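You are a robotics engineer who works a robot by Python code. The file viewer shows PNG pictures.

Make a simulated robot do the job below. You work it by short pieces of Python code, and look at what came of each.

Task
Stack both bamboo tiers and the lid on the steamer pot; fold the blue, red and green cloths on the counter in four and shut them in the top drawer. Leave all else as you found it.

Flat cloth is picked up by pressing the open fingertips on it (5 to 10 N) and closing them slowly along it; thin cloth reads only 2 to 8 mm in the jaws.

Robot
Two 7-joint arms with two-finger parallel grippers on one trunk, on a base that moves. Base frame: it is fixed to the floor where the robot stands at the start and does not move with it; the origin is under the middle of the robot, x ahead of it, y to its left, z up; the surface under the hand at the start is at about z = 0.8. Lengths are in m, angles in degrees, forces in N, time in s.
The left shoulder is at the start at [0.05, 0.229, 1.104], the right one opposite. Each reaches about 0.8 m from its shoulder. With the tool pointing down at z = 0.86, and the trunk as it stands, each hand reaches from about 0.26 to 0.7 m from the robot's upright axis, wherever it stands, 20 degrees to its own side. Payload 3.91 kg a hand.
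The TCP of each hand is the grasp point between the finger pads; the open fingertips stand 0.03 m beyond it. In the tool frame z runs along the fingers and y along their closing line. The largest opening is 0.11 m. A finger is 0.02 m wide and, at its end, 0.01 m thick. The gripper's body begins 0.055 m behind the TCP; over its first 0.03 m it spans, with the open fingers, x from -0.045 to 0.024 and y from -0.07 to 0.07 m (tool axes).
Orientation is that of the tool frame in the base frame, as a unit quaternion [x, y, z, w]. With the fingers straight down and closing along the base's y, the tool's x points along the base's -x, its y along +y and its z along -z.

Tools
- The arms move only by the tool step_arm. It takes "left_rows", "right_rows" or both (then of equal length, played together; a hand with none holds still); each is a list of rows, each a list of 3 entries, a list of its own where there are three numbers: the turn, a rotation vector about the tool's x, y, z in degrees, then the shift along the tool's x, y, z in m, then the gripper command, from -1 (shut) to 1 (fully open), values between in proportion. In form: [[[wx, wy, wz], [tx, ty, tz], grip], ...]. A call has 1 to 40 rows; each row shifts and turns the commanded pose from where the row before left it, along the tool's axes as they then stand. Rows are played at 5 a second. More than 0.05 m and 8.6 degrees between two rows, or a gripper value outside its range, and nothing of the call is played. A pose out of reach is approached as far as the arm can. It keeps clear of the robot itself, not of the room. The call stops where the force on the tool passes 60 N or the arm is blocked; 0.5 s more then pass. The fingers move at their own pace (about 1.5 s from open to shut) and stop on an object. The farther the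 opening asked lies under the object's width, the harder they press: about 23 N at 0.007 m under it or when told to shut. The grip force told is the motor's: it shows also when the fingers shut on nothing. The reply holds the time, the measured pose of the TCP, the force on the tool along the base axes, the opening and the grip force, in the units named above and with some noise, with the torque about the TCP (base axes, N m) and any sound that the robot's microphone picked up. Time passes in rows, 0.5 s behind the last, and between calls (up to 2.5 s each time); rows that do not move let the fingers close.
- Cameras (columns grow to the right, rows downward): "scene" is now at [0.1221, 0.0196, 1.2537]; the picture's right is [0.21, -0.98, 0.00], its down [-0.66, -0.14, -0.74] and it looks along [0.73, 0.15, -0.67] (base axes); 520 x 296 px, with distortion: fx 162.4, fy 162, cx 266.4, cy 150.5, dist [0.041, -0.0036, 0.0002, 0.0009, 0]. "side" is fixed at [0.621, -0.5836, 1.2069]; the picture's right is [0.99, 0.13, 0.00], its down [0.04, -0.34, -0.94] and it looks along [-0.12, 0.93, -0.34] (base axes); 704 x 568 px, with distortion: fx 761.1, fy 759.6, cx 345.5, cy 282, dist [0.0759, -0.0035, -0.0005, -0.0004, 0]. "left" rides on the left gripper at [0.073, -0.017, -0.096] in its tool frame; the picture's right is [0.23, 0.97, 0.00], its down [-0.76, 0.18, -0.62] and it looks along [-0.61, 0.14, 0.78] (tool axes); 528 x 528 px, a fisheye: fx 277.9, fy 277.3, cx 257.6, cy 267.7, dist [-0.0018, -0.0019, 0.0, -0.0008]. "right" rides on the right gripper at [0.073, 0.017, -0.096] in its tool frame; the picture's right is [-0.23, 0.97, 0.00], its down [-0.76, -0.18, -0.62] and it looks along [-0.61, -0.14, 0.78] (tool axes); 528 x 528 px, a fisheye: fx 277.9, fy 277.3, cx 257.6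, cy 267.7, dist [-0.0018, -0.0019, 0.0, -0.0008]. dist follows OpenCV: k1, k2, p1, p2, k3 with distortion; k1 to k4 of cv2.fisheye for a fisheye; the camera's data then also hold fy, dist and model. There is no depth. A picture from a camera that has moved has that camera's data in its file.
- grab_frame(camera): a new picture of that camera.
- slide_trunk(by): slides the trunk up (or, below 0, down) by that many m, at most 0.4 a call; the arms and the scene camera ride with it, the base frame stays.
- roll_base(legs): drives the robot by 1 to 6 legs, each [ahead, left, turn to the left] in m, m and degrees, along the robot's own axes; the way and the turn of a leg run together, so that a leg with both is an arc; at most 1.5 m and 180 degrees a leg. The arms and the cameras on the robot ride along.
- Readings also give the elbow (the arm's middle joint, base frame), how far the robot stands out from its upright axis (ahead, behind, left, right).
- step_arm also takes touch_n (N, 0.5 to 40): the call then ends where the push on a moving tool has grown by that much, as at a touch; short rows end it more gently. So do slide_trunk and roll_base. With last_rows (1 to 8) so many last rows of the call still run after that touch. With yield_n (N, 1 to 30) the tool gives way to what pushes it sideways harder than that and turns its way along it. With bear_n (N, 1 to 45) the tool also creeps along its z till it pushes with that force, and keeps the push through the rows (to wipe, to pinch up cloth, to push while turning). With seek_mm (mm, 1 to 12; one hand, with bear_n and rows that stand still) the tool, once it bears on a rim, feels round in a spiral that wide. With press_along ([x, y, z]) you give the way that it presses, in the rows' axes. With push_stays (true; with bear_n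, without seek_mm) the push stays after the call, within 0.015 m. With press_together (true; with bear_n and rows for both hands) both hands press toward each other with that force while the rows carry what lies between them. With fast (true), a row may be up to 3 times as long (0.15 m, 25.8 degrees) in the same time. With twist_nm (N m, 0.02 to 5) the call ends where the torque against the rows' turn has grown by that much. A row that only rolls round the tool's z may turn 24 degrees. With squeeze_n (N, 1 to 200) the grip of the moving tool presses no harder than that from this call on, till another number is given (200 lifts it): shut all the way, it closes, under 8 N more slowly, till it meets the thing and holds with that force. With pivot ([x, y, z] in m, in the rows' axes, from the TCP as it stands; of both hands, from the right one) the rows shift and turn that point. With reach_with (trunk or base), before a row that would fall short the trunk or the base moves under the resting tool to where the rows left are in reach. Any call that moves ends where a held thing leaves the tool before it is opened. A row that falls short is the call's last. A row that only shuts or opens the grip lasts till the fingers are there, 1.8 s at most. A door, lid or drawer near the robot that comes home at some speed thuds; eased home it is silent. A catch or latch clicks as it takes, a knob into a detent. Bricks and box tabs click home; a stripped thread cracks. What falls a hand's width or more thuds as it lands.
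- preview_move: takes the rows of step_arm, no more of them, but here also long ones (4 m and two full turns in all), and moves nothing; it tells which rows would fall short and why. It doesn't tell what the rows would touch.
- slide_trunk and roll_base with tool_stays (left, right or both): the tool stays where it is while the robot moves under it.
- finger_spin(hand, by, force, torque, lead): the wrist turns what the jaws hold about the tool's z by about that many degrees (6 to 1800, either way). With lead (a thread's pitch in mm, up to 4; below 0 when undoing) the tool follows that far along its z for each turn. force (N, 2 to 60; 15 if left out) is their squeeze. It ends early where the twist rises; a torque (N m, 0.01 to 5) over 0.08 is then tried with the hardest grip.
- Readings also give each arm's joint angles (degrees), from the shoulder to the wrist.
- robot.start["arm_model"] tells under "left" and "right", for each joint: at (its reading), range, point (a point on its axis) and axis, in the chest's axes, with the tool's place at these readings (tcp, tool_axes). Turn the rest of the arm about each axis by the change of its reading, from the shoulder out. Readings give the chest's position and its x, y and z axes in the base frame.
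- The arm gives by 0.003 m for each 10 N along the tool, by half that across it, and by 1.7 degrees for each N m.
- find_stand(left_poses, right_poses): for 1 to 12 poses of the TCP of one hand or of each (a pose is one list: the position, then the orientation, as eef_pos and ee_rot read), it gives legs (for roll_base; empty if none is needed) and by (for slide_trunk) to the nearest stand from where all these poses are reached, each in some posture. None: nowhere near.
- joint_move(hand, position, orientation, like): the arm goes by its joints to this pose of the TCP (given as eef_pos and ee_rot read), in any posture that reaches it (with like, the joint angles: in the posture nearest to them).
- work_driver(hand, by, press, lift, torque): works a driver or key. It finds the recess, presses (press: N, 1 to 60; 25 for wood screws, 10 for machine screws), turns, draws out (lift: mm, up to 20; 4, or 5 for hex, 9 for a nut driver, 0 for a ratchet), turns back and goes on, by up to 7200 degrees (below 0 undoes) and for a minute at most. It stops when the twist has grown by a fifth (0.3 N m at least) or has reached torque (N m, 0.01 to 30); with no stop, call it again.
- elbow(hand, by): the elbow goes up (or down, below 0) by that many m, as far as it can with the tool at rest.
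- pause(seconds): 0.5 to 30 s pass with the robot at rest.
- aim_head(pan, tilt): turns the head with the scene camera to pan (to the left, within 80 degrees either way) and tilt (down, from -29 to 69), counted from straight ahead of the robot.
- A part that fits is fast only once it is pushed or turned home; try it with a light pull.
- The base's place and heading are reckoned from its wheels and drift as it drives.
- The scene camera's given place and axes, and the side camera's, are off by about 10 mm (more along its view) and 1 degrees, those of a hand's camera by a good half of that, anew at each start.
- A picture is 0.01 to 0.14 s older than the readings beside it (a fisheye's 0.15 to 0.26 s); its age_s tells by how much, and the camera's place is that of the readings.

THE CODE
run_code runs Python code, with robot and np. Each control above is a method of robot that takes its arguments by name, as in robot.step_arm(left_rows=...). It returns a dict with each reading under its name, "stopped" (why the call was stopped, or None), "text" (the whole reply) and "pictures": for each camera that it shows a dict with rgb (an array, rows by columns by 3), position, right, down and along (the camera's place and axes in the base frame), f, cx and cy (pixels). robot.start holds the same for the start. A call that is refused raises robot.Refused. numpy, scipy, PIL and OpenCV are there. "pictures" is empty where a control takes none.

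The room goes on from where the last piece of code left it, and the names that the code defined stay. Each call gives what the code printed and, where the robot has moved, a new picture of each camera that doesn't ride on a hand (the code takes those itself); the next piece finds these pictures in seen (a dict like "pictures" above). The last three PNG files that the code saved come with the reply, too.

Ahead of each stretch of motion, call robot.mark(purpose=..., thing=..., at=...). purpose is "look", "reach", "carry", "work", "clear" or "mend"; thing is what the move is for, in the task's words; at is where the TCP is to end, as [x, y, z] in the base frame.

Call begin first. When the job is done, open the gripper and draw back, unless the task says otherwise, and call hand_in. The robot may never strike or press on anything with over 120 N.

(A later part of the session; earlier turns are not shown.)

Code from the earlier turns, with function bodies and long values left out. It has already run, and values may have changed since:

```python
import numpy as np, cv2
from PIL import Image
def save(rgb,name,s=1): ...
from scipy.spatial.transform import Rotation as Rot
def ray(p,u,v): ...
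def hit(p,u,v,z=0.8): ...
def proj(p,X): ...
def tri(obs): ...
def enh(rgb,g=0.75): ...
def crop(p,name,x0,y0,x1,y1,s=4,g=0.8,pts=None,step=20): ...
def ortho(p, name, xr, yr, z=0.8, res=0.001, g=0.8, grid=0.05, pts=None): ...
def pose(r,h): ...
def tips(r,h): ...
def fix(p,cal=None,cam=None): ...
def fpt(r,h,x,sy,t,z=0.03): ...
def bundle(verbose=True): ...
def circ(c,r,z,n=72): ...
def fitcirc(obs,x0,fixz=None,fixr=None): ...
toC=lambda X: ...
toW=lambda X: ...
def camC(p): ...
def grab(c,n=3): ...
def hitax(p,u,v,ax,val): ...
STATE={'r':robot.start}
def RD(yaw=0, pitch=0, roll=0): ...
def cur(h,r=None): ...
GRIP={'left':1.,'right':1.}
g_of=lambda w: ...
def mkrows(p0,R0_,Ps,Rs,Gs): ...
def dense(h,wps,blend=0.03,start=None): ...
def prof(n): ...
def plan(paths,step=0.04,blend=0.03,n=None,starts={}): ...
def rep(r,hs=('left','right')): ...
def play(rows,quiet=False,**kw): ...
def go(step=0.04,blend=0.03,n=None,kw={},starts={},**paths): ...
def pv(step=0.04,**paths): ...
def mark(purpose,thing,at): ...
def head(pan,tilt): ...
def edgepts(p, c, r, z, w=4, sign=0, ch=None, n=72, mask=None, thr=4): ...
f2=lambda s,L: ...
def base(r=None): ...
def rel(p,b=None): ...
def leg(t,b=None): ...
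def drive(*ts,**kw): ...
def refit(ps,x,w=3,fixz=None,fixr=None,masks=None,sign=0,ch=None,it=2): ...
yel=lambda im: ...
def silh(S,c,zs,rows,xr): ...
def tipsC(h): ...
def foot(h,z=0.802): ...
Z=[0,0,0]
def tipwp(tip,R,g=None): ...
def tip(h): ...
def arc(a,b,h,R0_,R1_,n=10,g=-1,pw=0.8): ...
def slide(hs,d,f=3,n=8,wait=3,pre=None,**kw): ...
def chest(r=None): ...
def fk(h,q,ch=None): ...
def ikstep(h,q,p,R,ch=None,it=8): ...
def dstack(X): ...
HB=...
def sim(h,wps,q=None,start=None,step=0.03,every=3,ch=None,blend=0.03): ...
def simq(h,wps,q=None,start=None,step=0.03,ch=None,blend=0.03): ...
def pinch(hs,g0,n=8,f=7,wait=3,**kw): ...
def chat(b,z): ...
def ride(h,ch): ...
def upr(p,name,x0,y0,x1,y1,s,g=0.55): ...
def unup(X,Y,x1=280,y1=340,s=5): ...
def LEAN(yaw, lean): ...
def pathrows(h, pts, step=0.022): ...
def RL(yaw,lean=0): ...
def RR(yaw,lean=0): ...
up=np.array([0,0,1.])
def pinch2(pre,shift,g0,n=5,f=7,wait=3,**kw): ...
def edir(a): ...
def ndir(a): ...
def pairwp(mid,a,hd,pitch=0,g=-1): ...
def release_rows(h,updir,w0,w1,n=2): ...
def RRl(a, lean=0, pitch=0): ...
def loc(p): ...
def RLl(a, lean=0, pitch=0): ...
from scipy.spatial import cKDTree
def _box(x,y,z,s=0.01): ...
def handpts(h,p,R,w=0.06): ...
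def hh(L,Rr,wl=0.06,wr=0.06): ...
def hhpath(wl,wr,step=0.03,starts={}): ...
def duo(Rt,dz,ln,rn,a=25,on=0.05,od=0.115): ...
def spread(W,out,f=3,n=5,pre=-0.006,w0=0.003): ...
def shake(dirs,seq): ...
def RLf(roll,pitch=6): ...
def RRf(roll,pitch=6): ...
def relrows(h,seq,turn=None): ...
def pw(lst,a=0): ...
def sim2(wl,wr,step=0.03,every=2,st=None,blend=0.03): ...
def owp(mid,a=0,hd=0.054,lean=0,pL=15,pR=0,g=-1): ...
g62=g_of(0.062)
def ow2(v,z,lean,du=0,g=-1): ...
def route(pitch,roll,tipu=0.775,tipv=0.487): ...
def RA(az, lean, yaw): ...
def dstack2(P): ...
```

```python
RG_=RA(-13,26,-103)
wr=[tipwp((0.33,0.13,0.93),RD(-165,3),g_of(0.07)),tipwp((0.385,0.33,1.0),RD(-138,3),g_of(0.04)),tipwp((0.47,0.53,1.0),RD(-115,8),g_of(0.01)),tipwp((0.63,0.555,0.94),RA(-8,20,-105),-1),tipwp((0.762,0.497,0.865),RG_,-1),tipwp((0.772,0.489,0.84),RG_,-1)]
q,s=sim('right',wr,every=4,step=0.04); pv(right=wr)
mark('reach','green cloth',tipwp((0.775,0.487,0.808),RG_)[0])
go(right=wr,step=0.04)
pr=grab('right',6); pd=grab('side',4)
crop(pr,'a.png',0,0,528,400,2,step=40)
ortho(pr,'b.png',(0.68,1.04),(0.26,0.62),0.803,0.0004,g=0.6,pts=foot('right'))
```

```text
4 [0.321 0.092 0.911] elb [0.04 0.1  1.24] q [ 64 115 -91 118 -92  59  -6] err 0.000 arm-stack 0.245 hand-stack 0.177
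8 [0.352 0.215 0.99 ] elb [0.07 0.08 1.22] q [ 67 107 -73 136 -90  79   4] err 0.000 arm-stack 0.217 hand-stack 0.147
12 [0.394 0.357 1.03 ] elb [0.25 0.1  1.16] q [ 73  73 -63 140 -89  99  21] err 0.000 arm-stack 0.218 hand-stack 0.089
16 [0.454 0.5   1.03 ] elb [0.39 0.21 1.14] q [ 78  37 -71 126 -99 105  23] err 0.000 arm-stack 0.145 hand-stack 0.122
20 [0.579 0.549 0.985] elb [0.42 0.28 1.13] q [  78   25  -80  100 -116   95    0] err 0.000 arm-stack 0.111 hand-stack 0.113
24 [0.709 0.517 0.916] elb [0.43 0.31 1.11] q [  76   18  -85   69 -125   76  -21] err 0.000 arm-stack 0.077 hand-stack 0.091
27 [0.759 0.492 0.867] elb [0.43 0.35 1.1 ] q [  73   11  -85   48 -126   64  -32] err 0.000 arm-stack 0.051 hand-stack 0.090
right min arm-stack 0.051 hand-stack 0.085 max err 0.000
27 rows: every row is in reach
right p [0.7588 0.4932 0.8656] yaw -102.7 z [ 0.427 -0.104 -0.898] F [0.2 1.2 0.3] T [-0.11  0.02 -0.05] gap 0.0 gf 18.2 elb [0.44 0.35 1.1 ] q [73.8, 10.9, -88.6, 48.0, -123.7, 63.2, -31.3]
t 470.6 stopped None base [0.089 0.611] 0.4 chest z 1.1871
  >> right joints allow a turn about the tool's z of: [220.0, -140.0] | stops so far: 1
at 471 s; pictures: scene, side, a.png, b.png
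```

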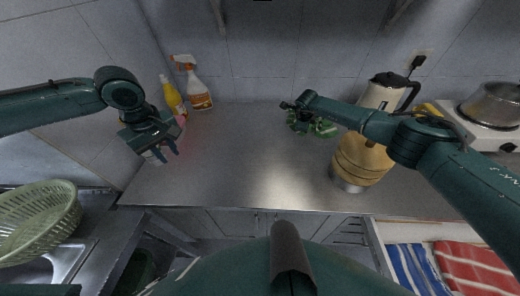

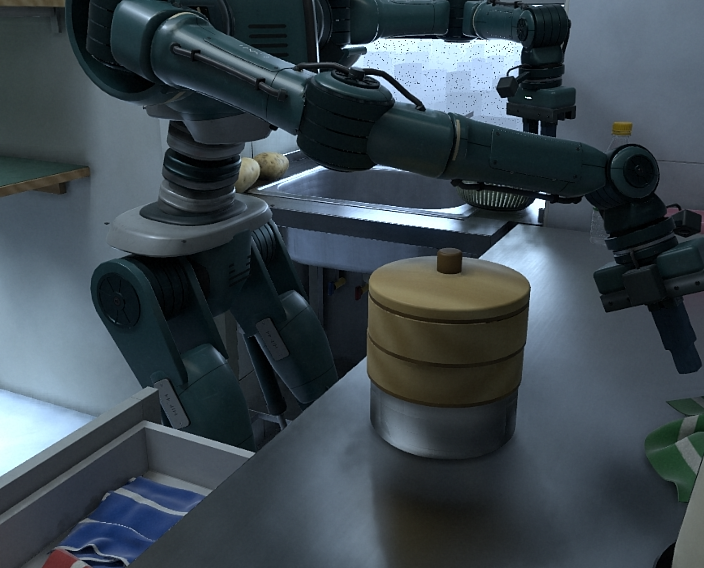

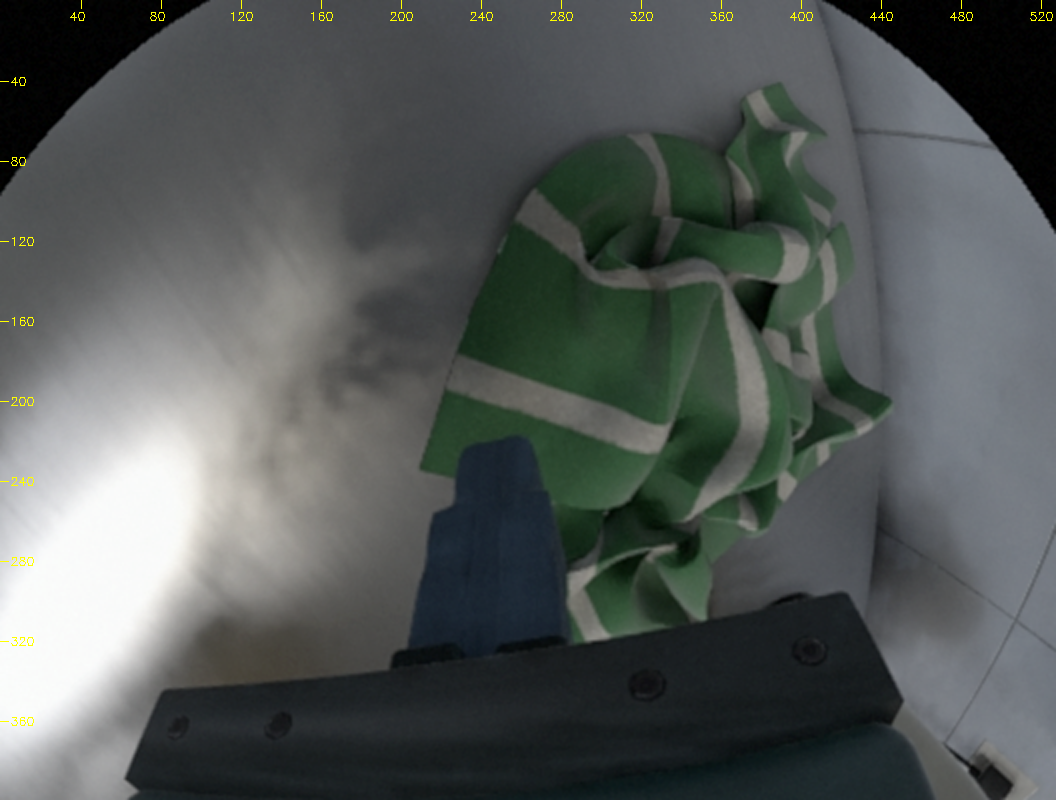

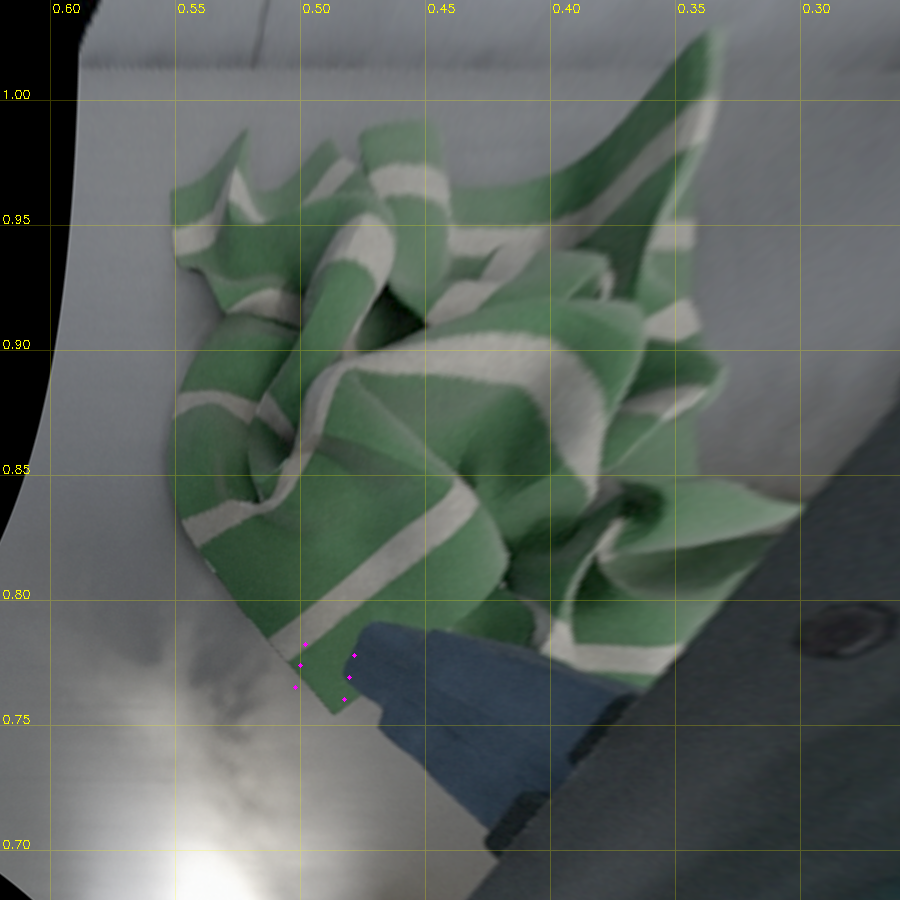

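```python
go(right=[tipwp((0.785,0.483,0.813),RG_,-1)],step=0.02)
R=cur('right')[1]
rows=[[Z,(R.T@(up*-0.005)).tolist(),-1]]+[[Z,Z,-1]]*3+pathrows('right',[(0,0,0),(-0.115,0.125,0),(-0.235,0.285,0)],0.022)
print(len(rows))
mark('work','green cloth',tipwp((0.55,0.768,0.806),RG_)[0])
r=play({'right':rows},bear_n=5,press_along=(R.T@(-up)).tolist())
pr=grab('right',6); ps=grab('scene',6); pl=grab('left',4)
crop(pr,'a.png',0,0,528,400,2,step=40)
ortho(pr,'b.png',(0.45,1.04),(0.30,0.90),0.803,0.0006,g=0.6,pts=foot('right'))
crop(ps,'c.png',200,90,350,200,7)
```

```text
right p [0.7721 0.486  0.8395] yaw -103.1 z [ 0.426 -0.094 -0.9  ] F [0.3 1.3 0.4] T [-0.13  0.03 -0.07] gap 0.0 gf 18.0 elb [0.43 0.37 1.09] q [71.6, 6.6, -87.9, 36.6, -122.0, 57.9, -37.3]
t 471.4 stopped None base [0.089 0.611] 0.4 chest z 1.1871
  >> right joints allow a turn about the tool's z of: [220.0, -130.0] | stops so far: 1
23
right p [0.5379 0.7712 0.8331] yaw -103.3 z [ 0.431 -0.097 -0.897] F [ 0.5 -0.4  4.9] T [-0.12 -0.   -0.04] gap 0.0 gf 18.0 elb [0.4  0.5  1.06] q [65.1, -17.9, -96.9, 61.3, -137.8, 83.3, 9.8]
t 476.4 stopped None base [0.089 0.611] 0.4 chest z 1.1871
  >> right joints allow a turn about the tool's z of: [170.0, -190.0] | stops so far: 1
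at 476 s; pictures: scene, side, a.png, b.png, c.png
```

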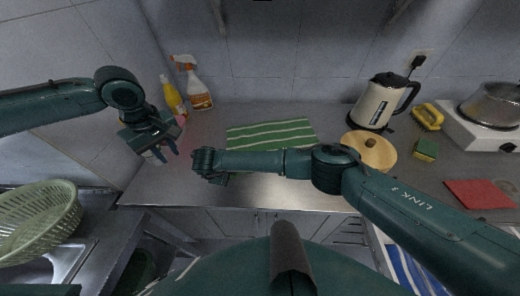

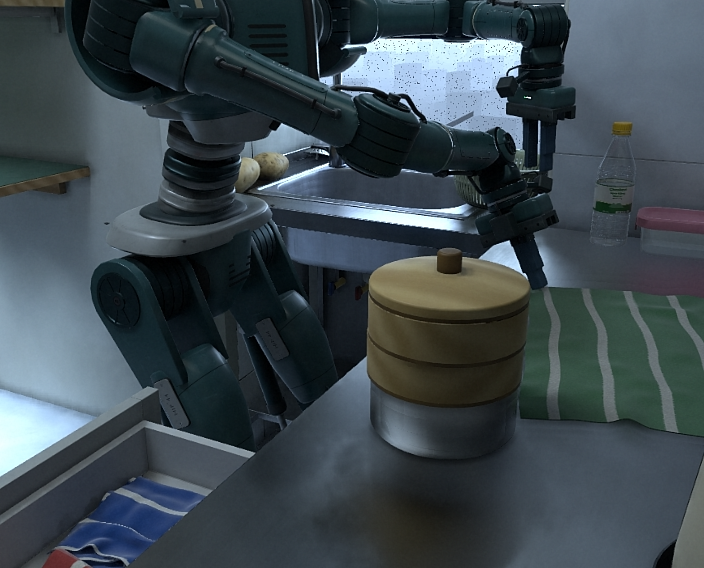

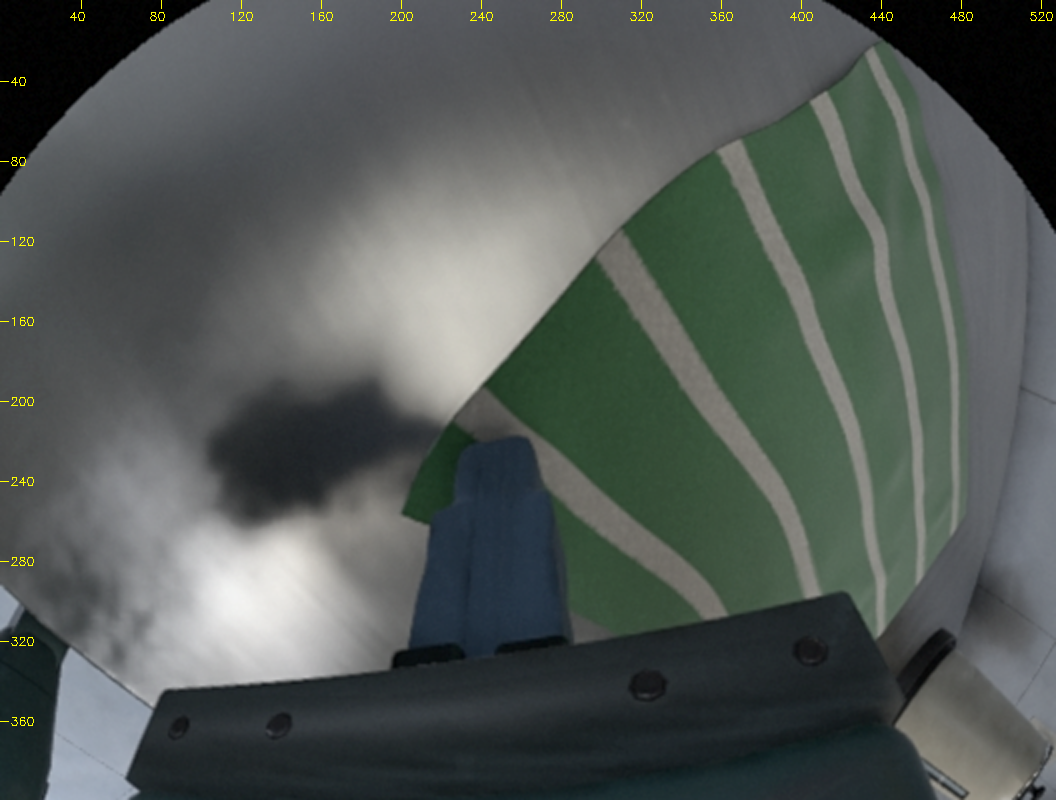

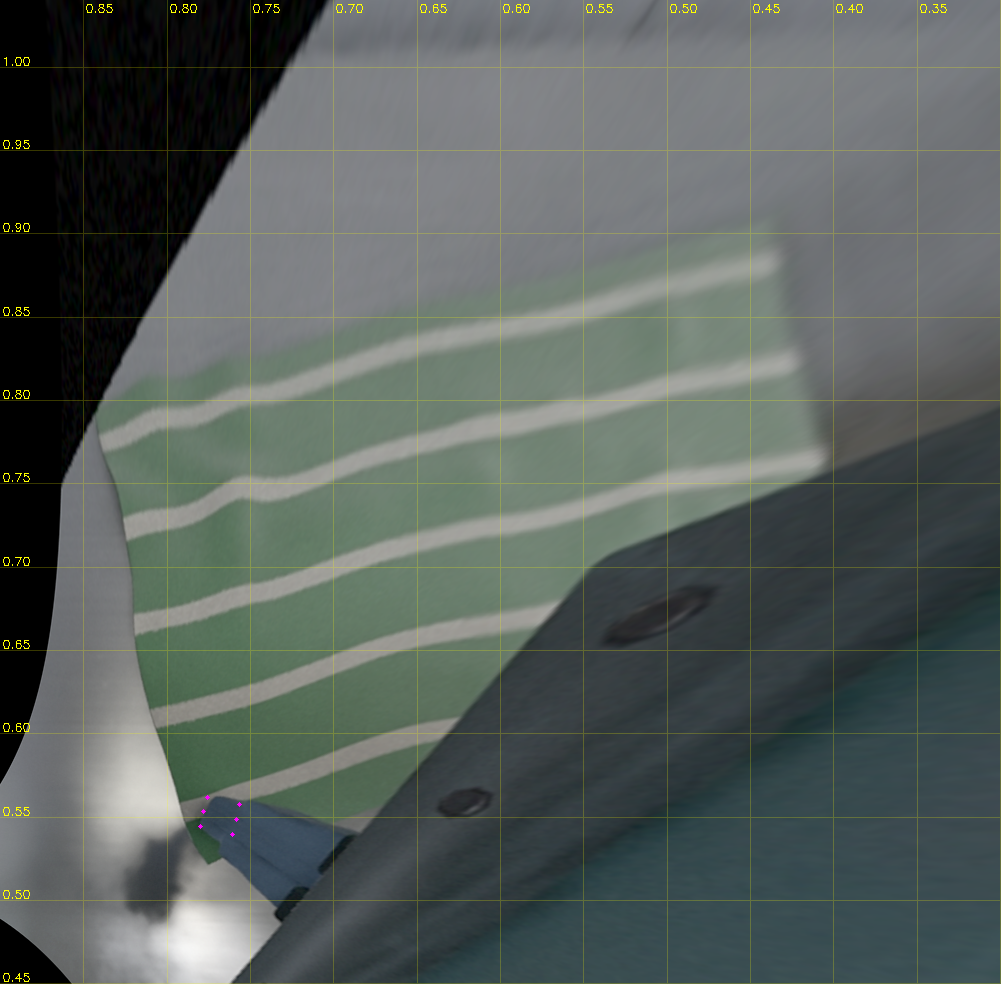

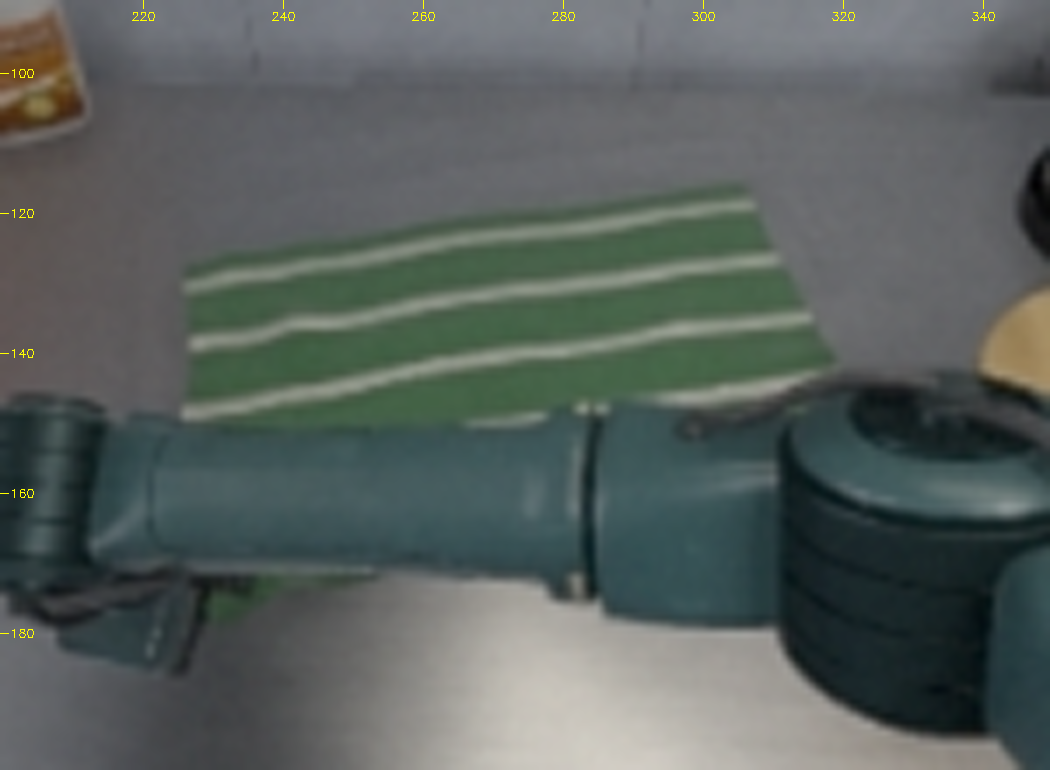

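```python
def simrows(rows,every=2):
    st={h:[np.array(STATE['r'][h+'_joint angles'],float),*cur(h)] for h in ('left','right')}; n=len(next(iter(rows.values()))); mn=np.full(5,9.)
    for i in range(n):
        pts={};es=[];ds=[]
        for h in st:
            q,p,R=st[h]
            if h in rows:
                w,t,g=rows[h][i]; p=p+R@np.array(t); R=R@Rot.from_rotvec(np.radians(w)).as_matrix()
            q,e=ikstep(h,q,p,R,None); x,Q,P,A=fk(h,q,None); st[h]=[q,p,R]; es.append(e)
            pts[h]=np.vstack([np.linspace(P[3],P[5],14),np.linspace(P[5],p-0.17*R[:,2],4)])
            ds.append(min(dstack(np.linspace(P[3],P[5],12)).min()-0.055,dstack(P[3])[0]-0.07,dstack(p+HB@R.T).min()))
        aa=cKDTree(pts['left']).query(pts['right'])[0].min()-0.11
        ah=min(cKDTree(pts[a]).query(handpts(b,st[b][1],st[b][2]))[0].min()-0.055 for a,b in (('left','right'),('right','left')))
        h2=hh(st['left'][1:],st['right'][1:]); mn=np.minimum(mn,[aa,ah,h2,min(ds),-max(es)])
        if every and (i%every==0 or i==n-1): print(i+1,'L',np.round(st['left'][1],3),np.round(st['left'][0]).astype(int),'R',np.round(st['right'][1],3),np.round(st['right'][0]).astype(int),'aa %.3f ah %.3f hh %.3f stack %.3f err %.3f'%(aa,ah,h2,min(ds),max(es)))
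    print('min arm-arm %.3f arm-hand %.3f hand-hand %.3f stack %.3f err %.3f'%tuple(mn*[1,1,1,1,-1]))
def stagger(paths,delay,step=0.035,blend=0.02):
    rows={h:[[Z,Z,GRIP[h]]]*delay.get(h,0)+plan({h:w},step,blend)[h] for h,w in paths.items()}
    n=max(len(v) for v in rows.values())
    return {h:v+[[Z,Z,v[-1][2]]]*(n-len(v)) for h,v in rows.items()}
wr=[tipwp((0.555,0.755,0.83),RG_,-1),tipwp((0.585,0.64,0.875),RD(-97,16),g_of(0.02)),tipwp((0.63,0.53,0.91),RD(-90,5),g62)]
RLd=RD(90,12)
wl=[tipwp((0.52,0.87,0.92),RD(78,8),g_of(0.01)),tipwp((0.54,0.785,0.86),RLd,-1),tipwp((0.543,0.772,0.835),RLd,-1)]
rows=stagger({'left':wl,'right':wr},{'left':5},step=0.03)
simrows(rows,1)
```

```text
1 L [0.498 0.918 0.99 ] [ 91  66 -93 116  85 -89 104] R [0.539 0.767 0.841] [  66  -17  -96   63 -137   84   10] aa 0.083 ah 0.003 hh 0.015 stack 0.107 err 0.000
2 L [0.498 0.918 0.99 ] [ 91  66 -93 116  85 -89 104] R [0.543 0.755 0.855] [  68  -14  -95   67 -136   86    9] aa 0.080 ah -0.003 hh 0.024 stack 0.099 err 0.000
3 L [0.498 0.918 0.99 ] [ 91  66 -93 116  85 -89 104] R [0.55  0.732 0.867] [  69   -9  -93   73 -134   86    7] aa 0.089 ah 0.013 hh 0.032 stack 0.083 err 0.000
4 L [0.498 0.918 0.99 ] [ 91  66 -93 116  85 -89 104] R [0.557 0.706 0.878] [  70   -3  -91   78 -131   86    4] aa 0.107 ah 0.041 hh 0.051 stack 0.072 err 0.000
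5 L [0.498 0.918 0.99 ] [ 91  66 -93 116  85 -89 104] R [0.565 0.68  0.888] [  71    2  -89   82 -128   86    0] aa 0.128 ah 0.073 hh 0.079 stack 0.068 err 0.000
6 L [0.499 0.915 0.987] [ 91  66 -93 116  85 -89 106] R [0.572 0.655 0.898] [  72    7  -87   85 -125   86   -4] aa 0.150 ah 0.100 hh 0.099 stack 0.069 err 0.000
7 L [0.502 0.908 0.982] [ 90  65 -93 116  84 -87 110] R [0.582 0.629 0.907] [  73   11  -86   86 -121   86   -9] aa 0.170 ah 0.123 hh 0.110 stack 0.073 err 0.000
8 L [0.505 0.899 0.974] [ 89  64 -94 116  83 -85 116] R [0.593 0.605 0.915] [  74   14  -84   85 -117   86  -15] aa 0.188 ah 0.141 hh 0.120 stack 0.079 err 0.000
9 L [0.509 0.889 0.966] [ 88  63 -94 116  81 -83 122] R [0.604 0.58  0.924] [  75   17  -83   84 -113   87  -21] aa 0.207 ah 0.161 hh 0.134 stack 0.086 err 0.000
10 L [0.512 0.88  0.958] [ 87  62 -94 116  80 -81 128] R [0.616 0.555 0.932] [  76   20  -82   82 -110   88  -27] aa 0.228 ah 0.181 hh 0.149 stack 0.092 err 0.000
11 L [0.516 0.868 0.949] [ 85  61 -94 116  78 -79 135] R [0.624 0.538 0.937] [  77   21  -81   80 -108   88  -32] aa 0.239 ah 0.190 hh 0.155 stack 0.082 err 0.000
12 L [0.52  0.849 0.935] [ 84  57 -95 116  75 -78 141] R [0.627 0.53  0.94 ] [  77   21  -81   79 -107   89  -34] aa 0.231 ah 0.183 hh 0.145 stack 0.077 err 0.000
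13 L [0.525 0.828 0.92 ] [ 82  53 -96 115  71 -76 148] R [0.627 0.53  0.94 ] [  77   21  -81   79 -107   89  -34] aa 0.211 ah 0.165 hh 0.125 stack 0.077 err 0.000
14 L [0.529 0.806 0.904] [ 80  49 -96 113  68 -75 155] R [0.627 0.53  0.94 ] [  77   21  -81   79 -107   89  -34] aa 0.191 ah 0.150 hh 0.107 stack 0.077 err 0.000
15 L [0.534 0.786 0.887] [ 78  45 -97 111  65 -74 160] R [0.627 0.53  0.94 ] [  77   21  -81   79 -107   89  -34] aa 0.174 ah 0.139 hh 0.092 stack 0.077 err 0.000
16 L [0.536 0.776 0.872] [ 77  43 -98 109  63 -73 161] R [0.627 0.53  0.94 ] [  77   21  -81   79 -107   89  -34] aa 0.167 ah 0.131 hh 0.087 stack 0.077 err 0.000
17 L [0.537 0.772 0.864] [ 76  42 -98 108  62 -73 162] R [0.627 0.53  0.94 ] [  77   21  -81   79 -107   89  -34] aa 0.164 ah 0.127 hh 0.086 stack 0.077 err 0.000
min arm-arm 0.080 arm-hand -0.003 hand-hand 0.015 stack 0.068 err 0.000
at 476 s; pictures: none, as the robot has not moved
```

```python
print(toC(STATE['r']['left_ft_force']), STATE['r']['left_torque'])
wr=[tipwp((0.553,0.758,0.818),RG_,-1),tipwp((0.565,0.70,0.835),RG_,-1),tipwp((0.595,0.61,0.885),RD(-97,14),g_of(0.03)),tipwp((0.63,0.53,0.91),RD(-90,4),g62)]
RLd=RD(78,12)
wl=[tipwp((0.52,0.87,0.92),RD(70,8),g_of(0.01)),tipwp((0.54,0.785,0.86),RLd,-1),tipwp((0.543,0.772,0.835),RLd,-1)]
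rows=stagger({'left':wl,'right':wr},{'left':5},step=0.03,blend=0.01)
simrows(rows,3)
print(robot.preview_move(left_rows=rows['left'],right_rows=rows['right'])['text'])
mark('reach','green cloth',wl[-1][0])
play(rows)
pr=grab('right',6); ps=grab('scene',6); pl=grab('left',6)
im=np.hstack([pl['rgb'],pr['rgb']]); Image.fromarray(im.astype(np.uint8)).resize((1584,792)).save('a.png')
ortho(pl,'b.png',(0.45,0.85),(0.60,0.95),0.802,0.0004,g=0.6,pts=foot('left'))
ortho(pr,'c.png',(0.50,0.95),(0.30,0.70),0.802,0.0005,g=0.6)
```

```text
[-0.14175578 -0.47948441  0.2       ] [0.05, -0.03, 0.0]
1 L [0.498 0.918 0.99 ] [ 91  66 -93 116  85 -89 104] R [0.539 0.765 0.84 ] [  66  -16  -96   64 -137   84   10] aa 0.085 ah 0.005 hh 0.017 stack 0.106 err 0.000
4 L [0.498 0.918 0.99 ] [ 91  66 -93 116  85 -89 104] R [0.555 0.697 0.865] [  69   -3  -94   80 -135   87    9] aa 0.118 ah 0.044 hh 0.058 stack 0.068 err 0.000
7 L [0.504 0.903 0.978] [ 90  65 -93 116  83 -86 111] R [0.581 0.627 0.905] [  73   11  -87   87 -122   86   -6] aa 0.165 ah 0.117 hh 0.107 stack 0.074 err 0.000
10 L [0.519 0.854 0.938] [ 84  58 -95 116  75 -78 131] R [0.616 0.554 0.932] [  77   20  -82   81 -109   87  -27] aa 0.207 ah 0.163 hh 0.133 stack 0.091 err 0.000
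13 L [0.534 0.786 0.889] [ 79  45 -97 111  65 -74 148] R [0.628 0.53  0.94 ] [  78   21  -82   78 -105   89  -34] aa 0.176 ah 0.141 hh 0.109 stack 0.078 err 0.000
15 L [0.537 0.772 0.864] [ 76  42 -99 108  63 -72 150] R [0.628 0.53  0.94 ] [  78   21  -82   78 -105   89  -34] aa 0.166 ah 0.129 hh 0.105 stack 0.078 err 0.000
min arm-arm 0.085 arm-hand 0.005 hand-hand 0.017 stack 0.066 err 0.000
every row is in reach
left p [0.5372 0.7724 0.8639] yaw 77.8 z [ 0.206  0.004 -0.979] F [-0.1  0.1  0.4] T [ 0.    0.   -0.01] gap 0.0 gf 17.8 elb [0.37 1.04 1.12] q [75.3, 41.6, -97.7, 107.7, 62.3, -73.1, 149.7]
right p [0.6286 0.5304 0.938 ] yaw -89.6 z [ 0.064 -0.003 -0.998] F [0.1 0.8 0.1] T [-0.11  0.02  0.01] gap 0.0625 gf 0.1 elb [0.43 0.3  1.13] q [78.1, 20.8, -82.6, 76.9, -104.7, 88.6, -34.9]
t 479.9 stopped None base [0.089 0.611] 0.4 chest z 1.1875
  >> left joints allow a turn about the tool's z of: [330.0, -30.0] | right joints allow a turn about the tool's z of: [220.0, -130.0] | stops so far: 1
at 480 s; pictures: scene, side, a.png, b.png, c.png
```

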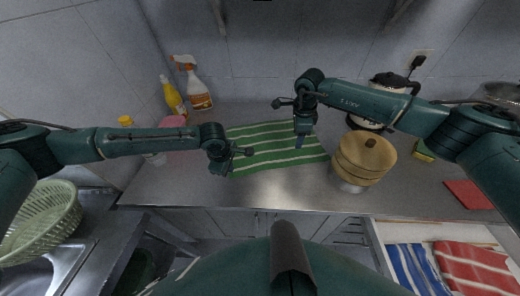

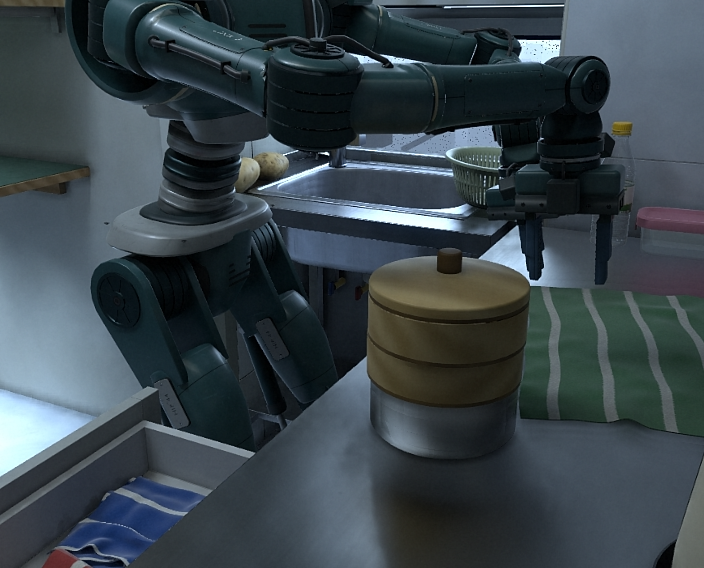

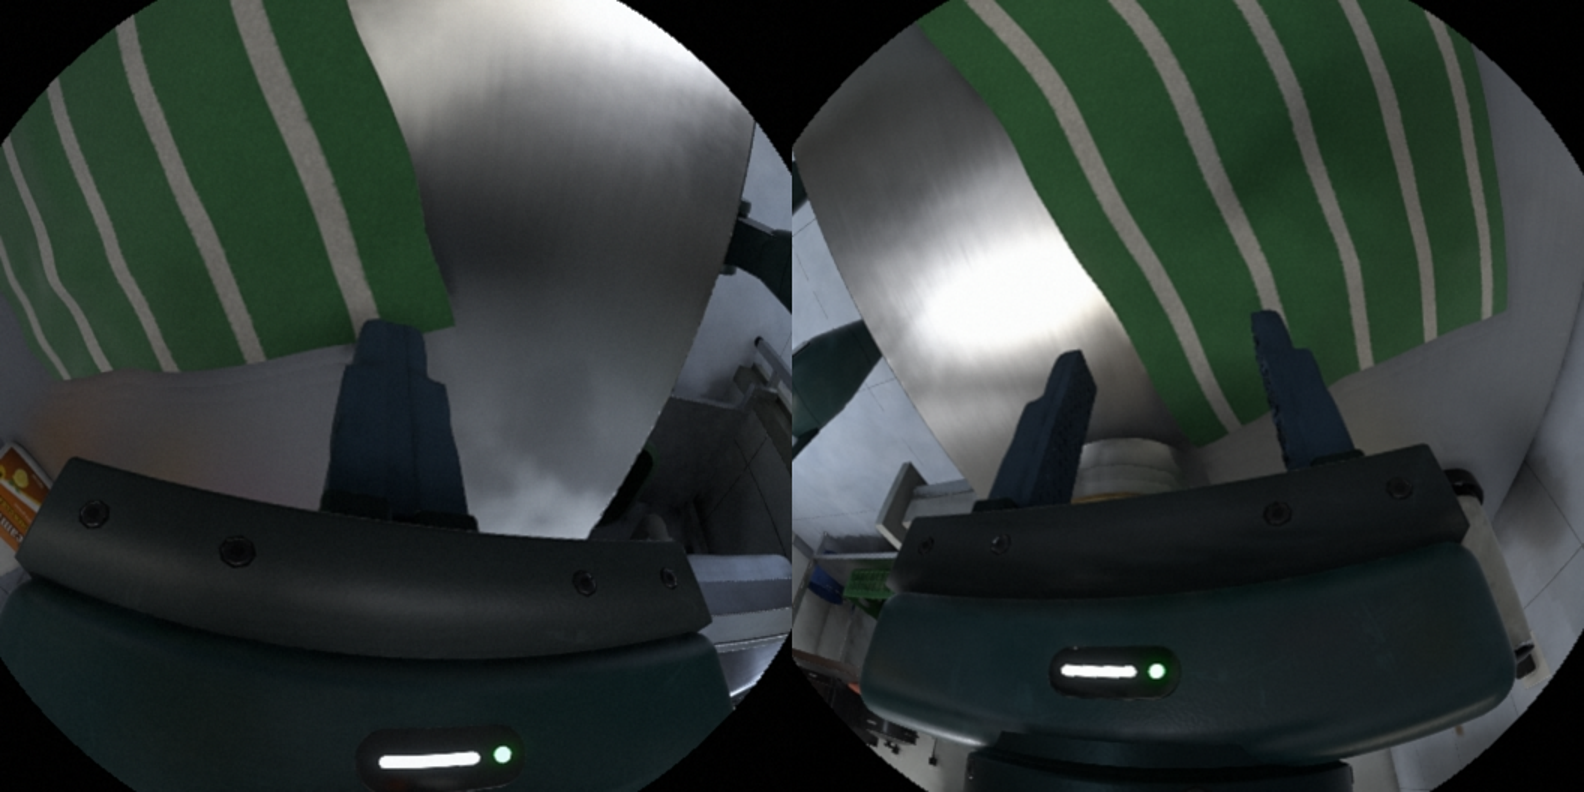

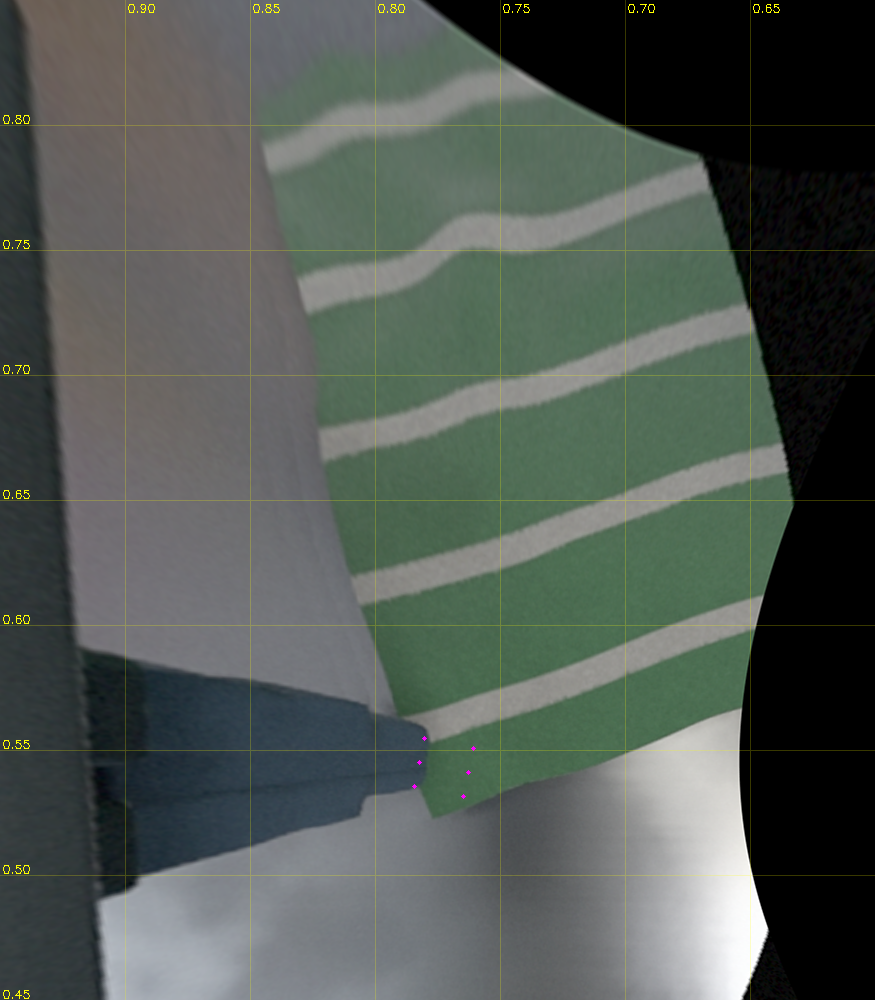

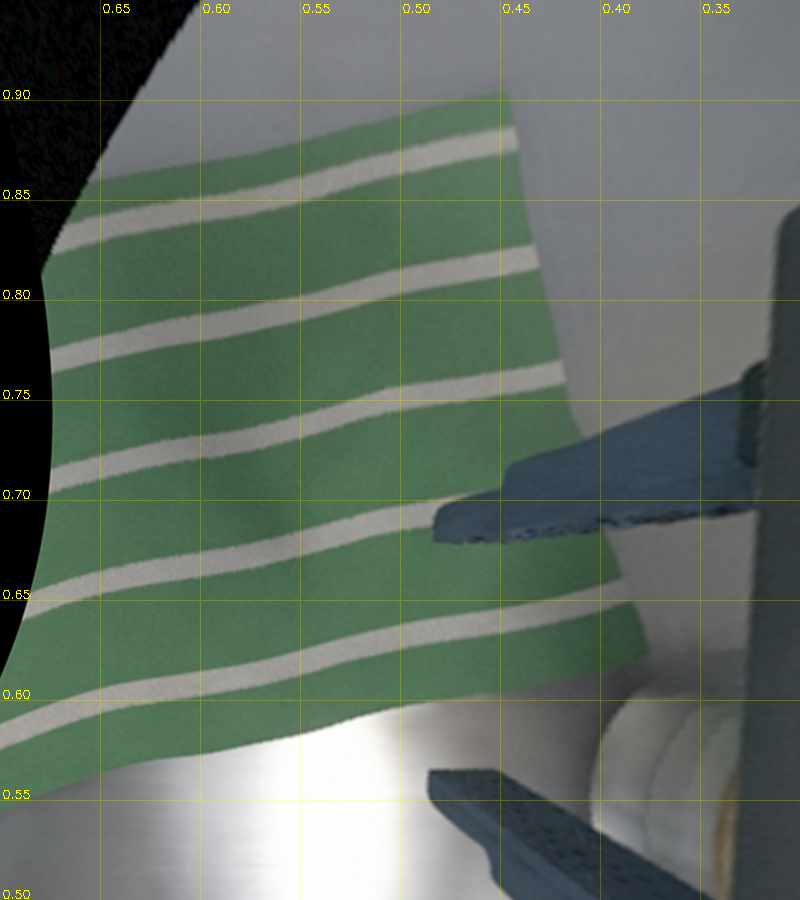

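```python
go(left=[tipwp((0.551,0.763,0.811),RLd,-1)],step=0.02)
p0,R=cur('left'); t0=tip('left')
Rend=Rot.from_euler('z',-11,degrees=True).as_matrix()@R
rows=[[Z,(R.T@(up*-0.0045)).tolist(),-1]]+[[Z,Z,-1]]*3+plan({'left':[tipwp(t0+[-0.056,0.166,0],Rend,-1)]},0.022)['left']
mark('work','green cloth',tipwp((0.495,0.929,0.805),Rend)[0])
r=play({'left':rows},bear_n=5,press_along=(R.T@(-up)).tolist())
pr=grab('right',6); ps=grab('scene',6); pl=grab('left',6)
im=np.hstack([pl['rgb'],pr['rgb']]); Image.fromarray(im.astype(np.uint8)).resize((1584,792)).save('a.png')
ortho(pl,'b.png',(0.42,0.82),(0.70,1.05),0.802,0.0004,g=0.6,pts=foot('left'))
ortho(pr,'c.png',(0.42,0.82),(0.42,0.77),0.802,0.0004,g=0.6)
```

```text
left p [0.5457 0.7625 0.8402] yaw 77.9 z [ 0.21   0.    -0.978] F [ 0.2 -0.2  0. ] T [ 0.02  0.03 -0.01] gap 0.0 gf 17.8 elb [0.38 1.02 1.11] q [72.7, 38.7, -98.1, 103.3, 60.1, -70.8, 149.5]
t 480.7 stopped None base [0.089 0.611] 0.4 chest z 1.1875
  >> left joints allow a turn about the tool's z of: [330.0, -80.0] | stops so far: 1
left p [0.4902 0.9287 0.8354] yaw 67.0 z [ 0.209 -0.042 -0.977] F [ 0.6 -1.   5.6] T [-0.04 -0.04 -0.01] gap 0.0 gf 18.3 elb [0.25 1.13 1.14] q [69.5, 70.1, -98.9, 113.9, 62.5, -57.9, 119.3]
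t 484.0 stopped None base [0.089 0.611] 0.4 chest z 1.1875
  >> left joints allow a turn about the tool's z of: [300.0, -50.0] | stops so far: 1
at 484 s; pictures: scene, side, a.png, b.png, c.png
```

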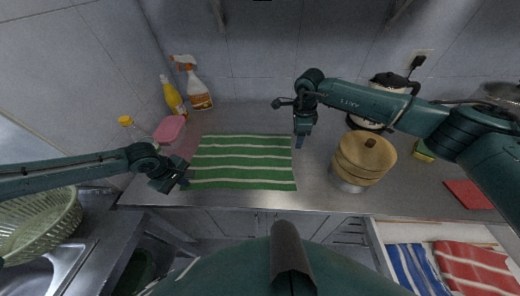

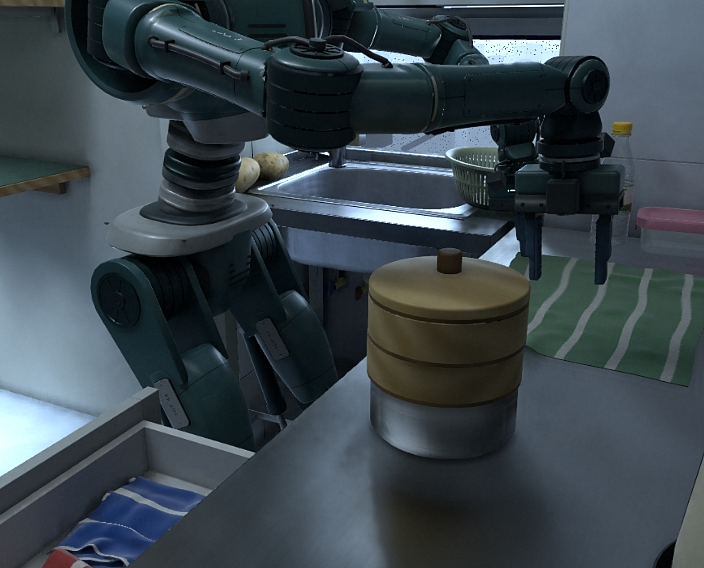

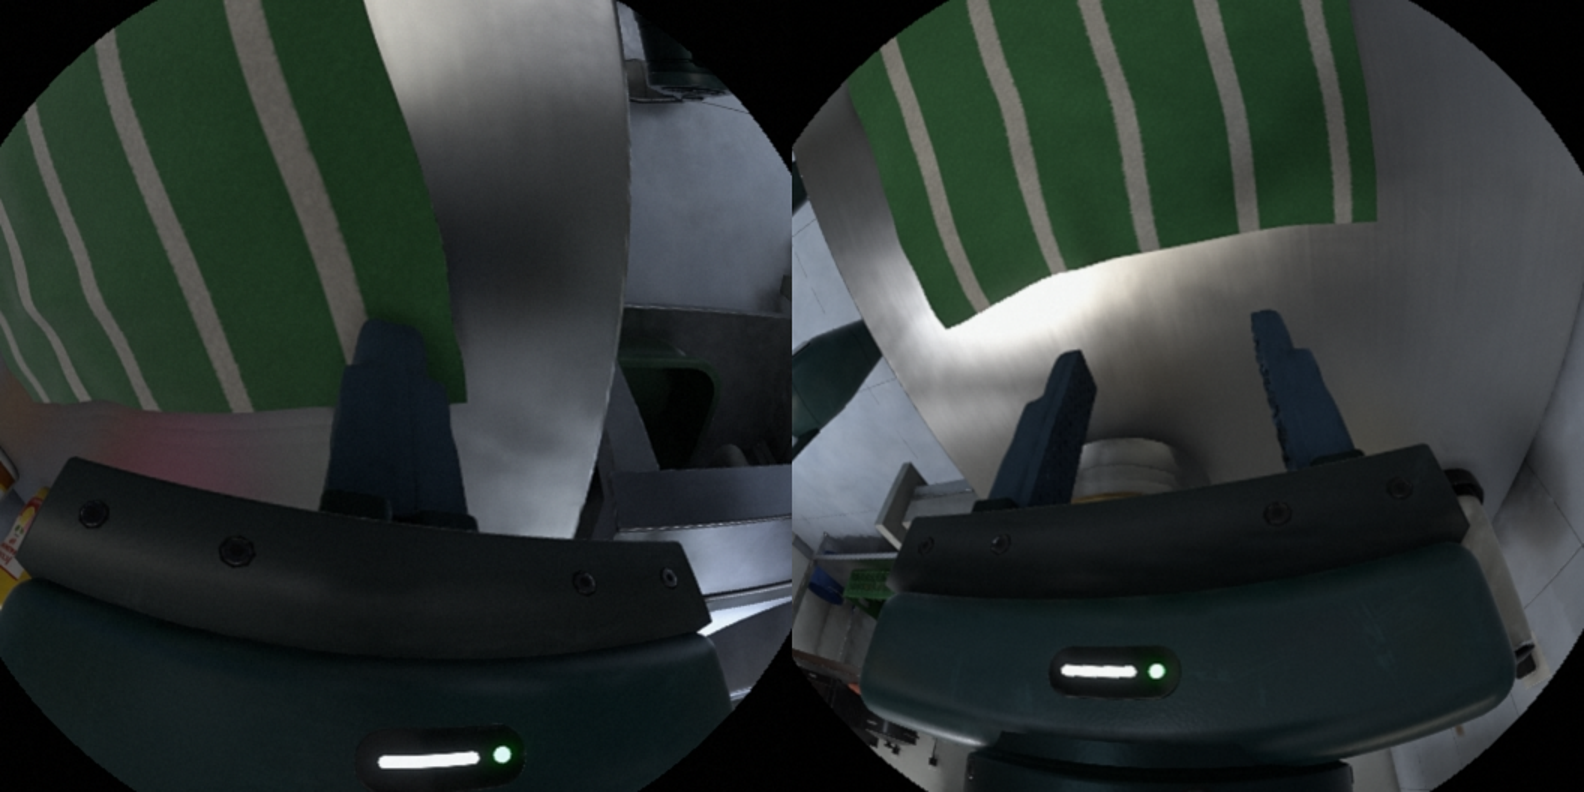

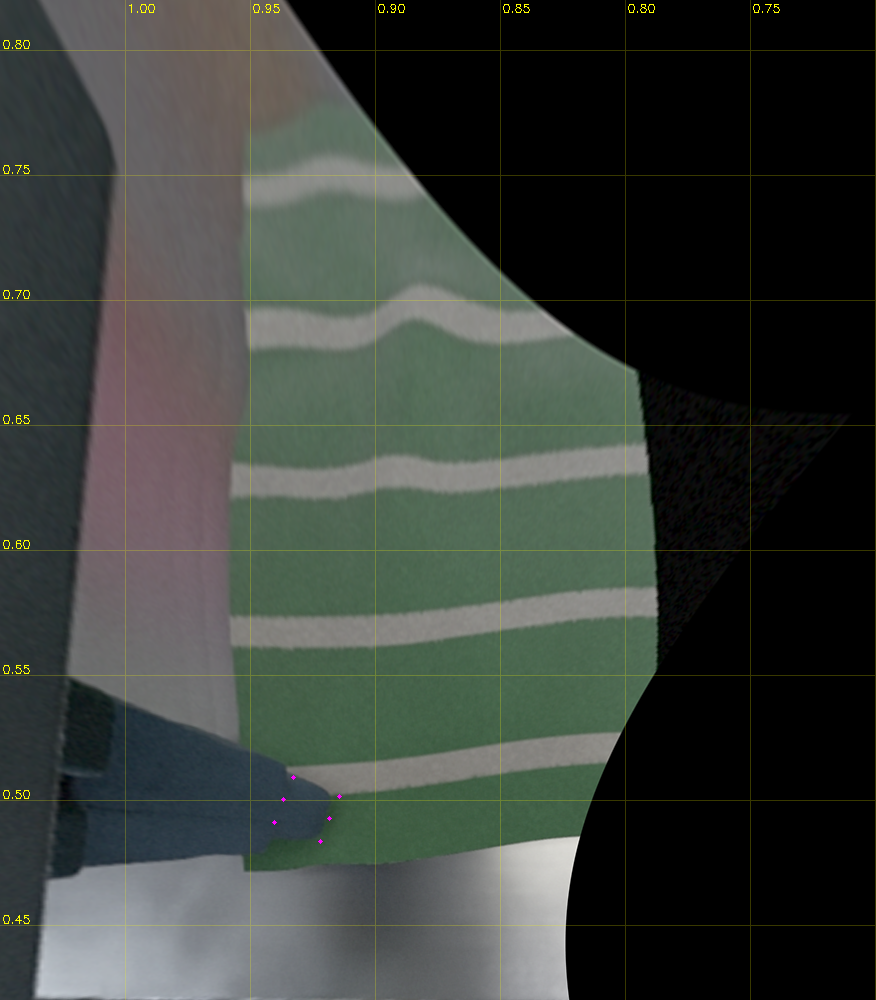

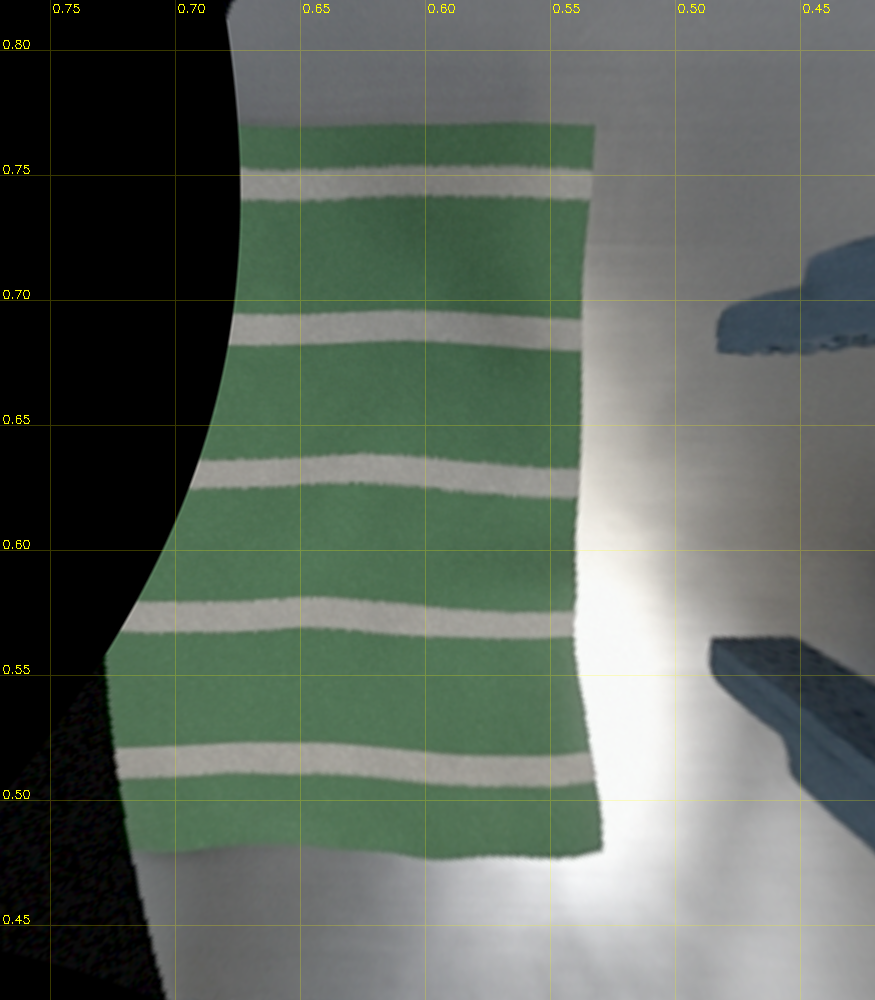

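```python
wl=[tipwp((0.50,0.93,0.83),cur('left')[1],-1),tipwp((0.56,0.937,0.855),RD(80,5),g_of(0.035)),tipwp((0.618,0.941,0.84),RD(90,0),g62),tipwp((0.622,0.941,0.817),RD(90,0),g62)]
wr=[tipwp((0.625,0.55,0.86),RD(-90,0),g62),tipwp((0.6235,0.555,0.815),RD(-90,0),g62)]
rows=plan({'left':wl,'right':wr},0.025,0.015); simrows(rows,0)
mark('reach','green cloth',wl[-1][0])
play(rows)
pr=grab('right',6); pl=grab('left',6)
ortho(pl,'b.png',(0.45,0.80),(0.80,1.0),0.802,0.0004,g=0.6,pts=foot('left'))
ortho(pr,'c.png',(0.45,0.80),(0.48,0.68),0.802,0.0004,g=0.6,pts=foot('right'))
```

```text
min arm-arm 0.276 arm-hand 0.232 hand-hand 0.185 stack 0.050 err 0.000
left p [0.6213 0.9418 0.8432] yaw 89.8 z [-0.002  0.004 -1.   ] F [-0.1 -0.   0.2] T [ 0.01 -0.02  0.  ] gap 0.0614 gf 0.1 elb [0.36 1.05 1.12] q [74.0, 46.1, -92.9, 72.1, 83.5, -73.1, 117.0]
right p [0.6243 0.555  0.8452] yaw -90.2 z [ 0.007 -0.    -1.   ] F [0.1 0.4 0.3] T [-0.05  0.02  0.02] gap 0.0625 gf 0.1 elb [0.43 0.33 1.09] q [70.4, 13.8, -86.2, 65.5, -107.4, 81.0, -37.3]
t 486.4 stopped None base [0.089 0.611] 0.4 chest z 1.188
  >> left joints allow a turn about the tool's z of: [290.0, -50.0] | right joints allow a turn about the tool's z of: [230.0, -130.0] | stops so far: 1
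at 486 s; pictures: scene, side, b.png, c.png
```

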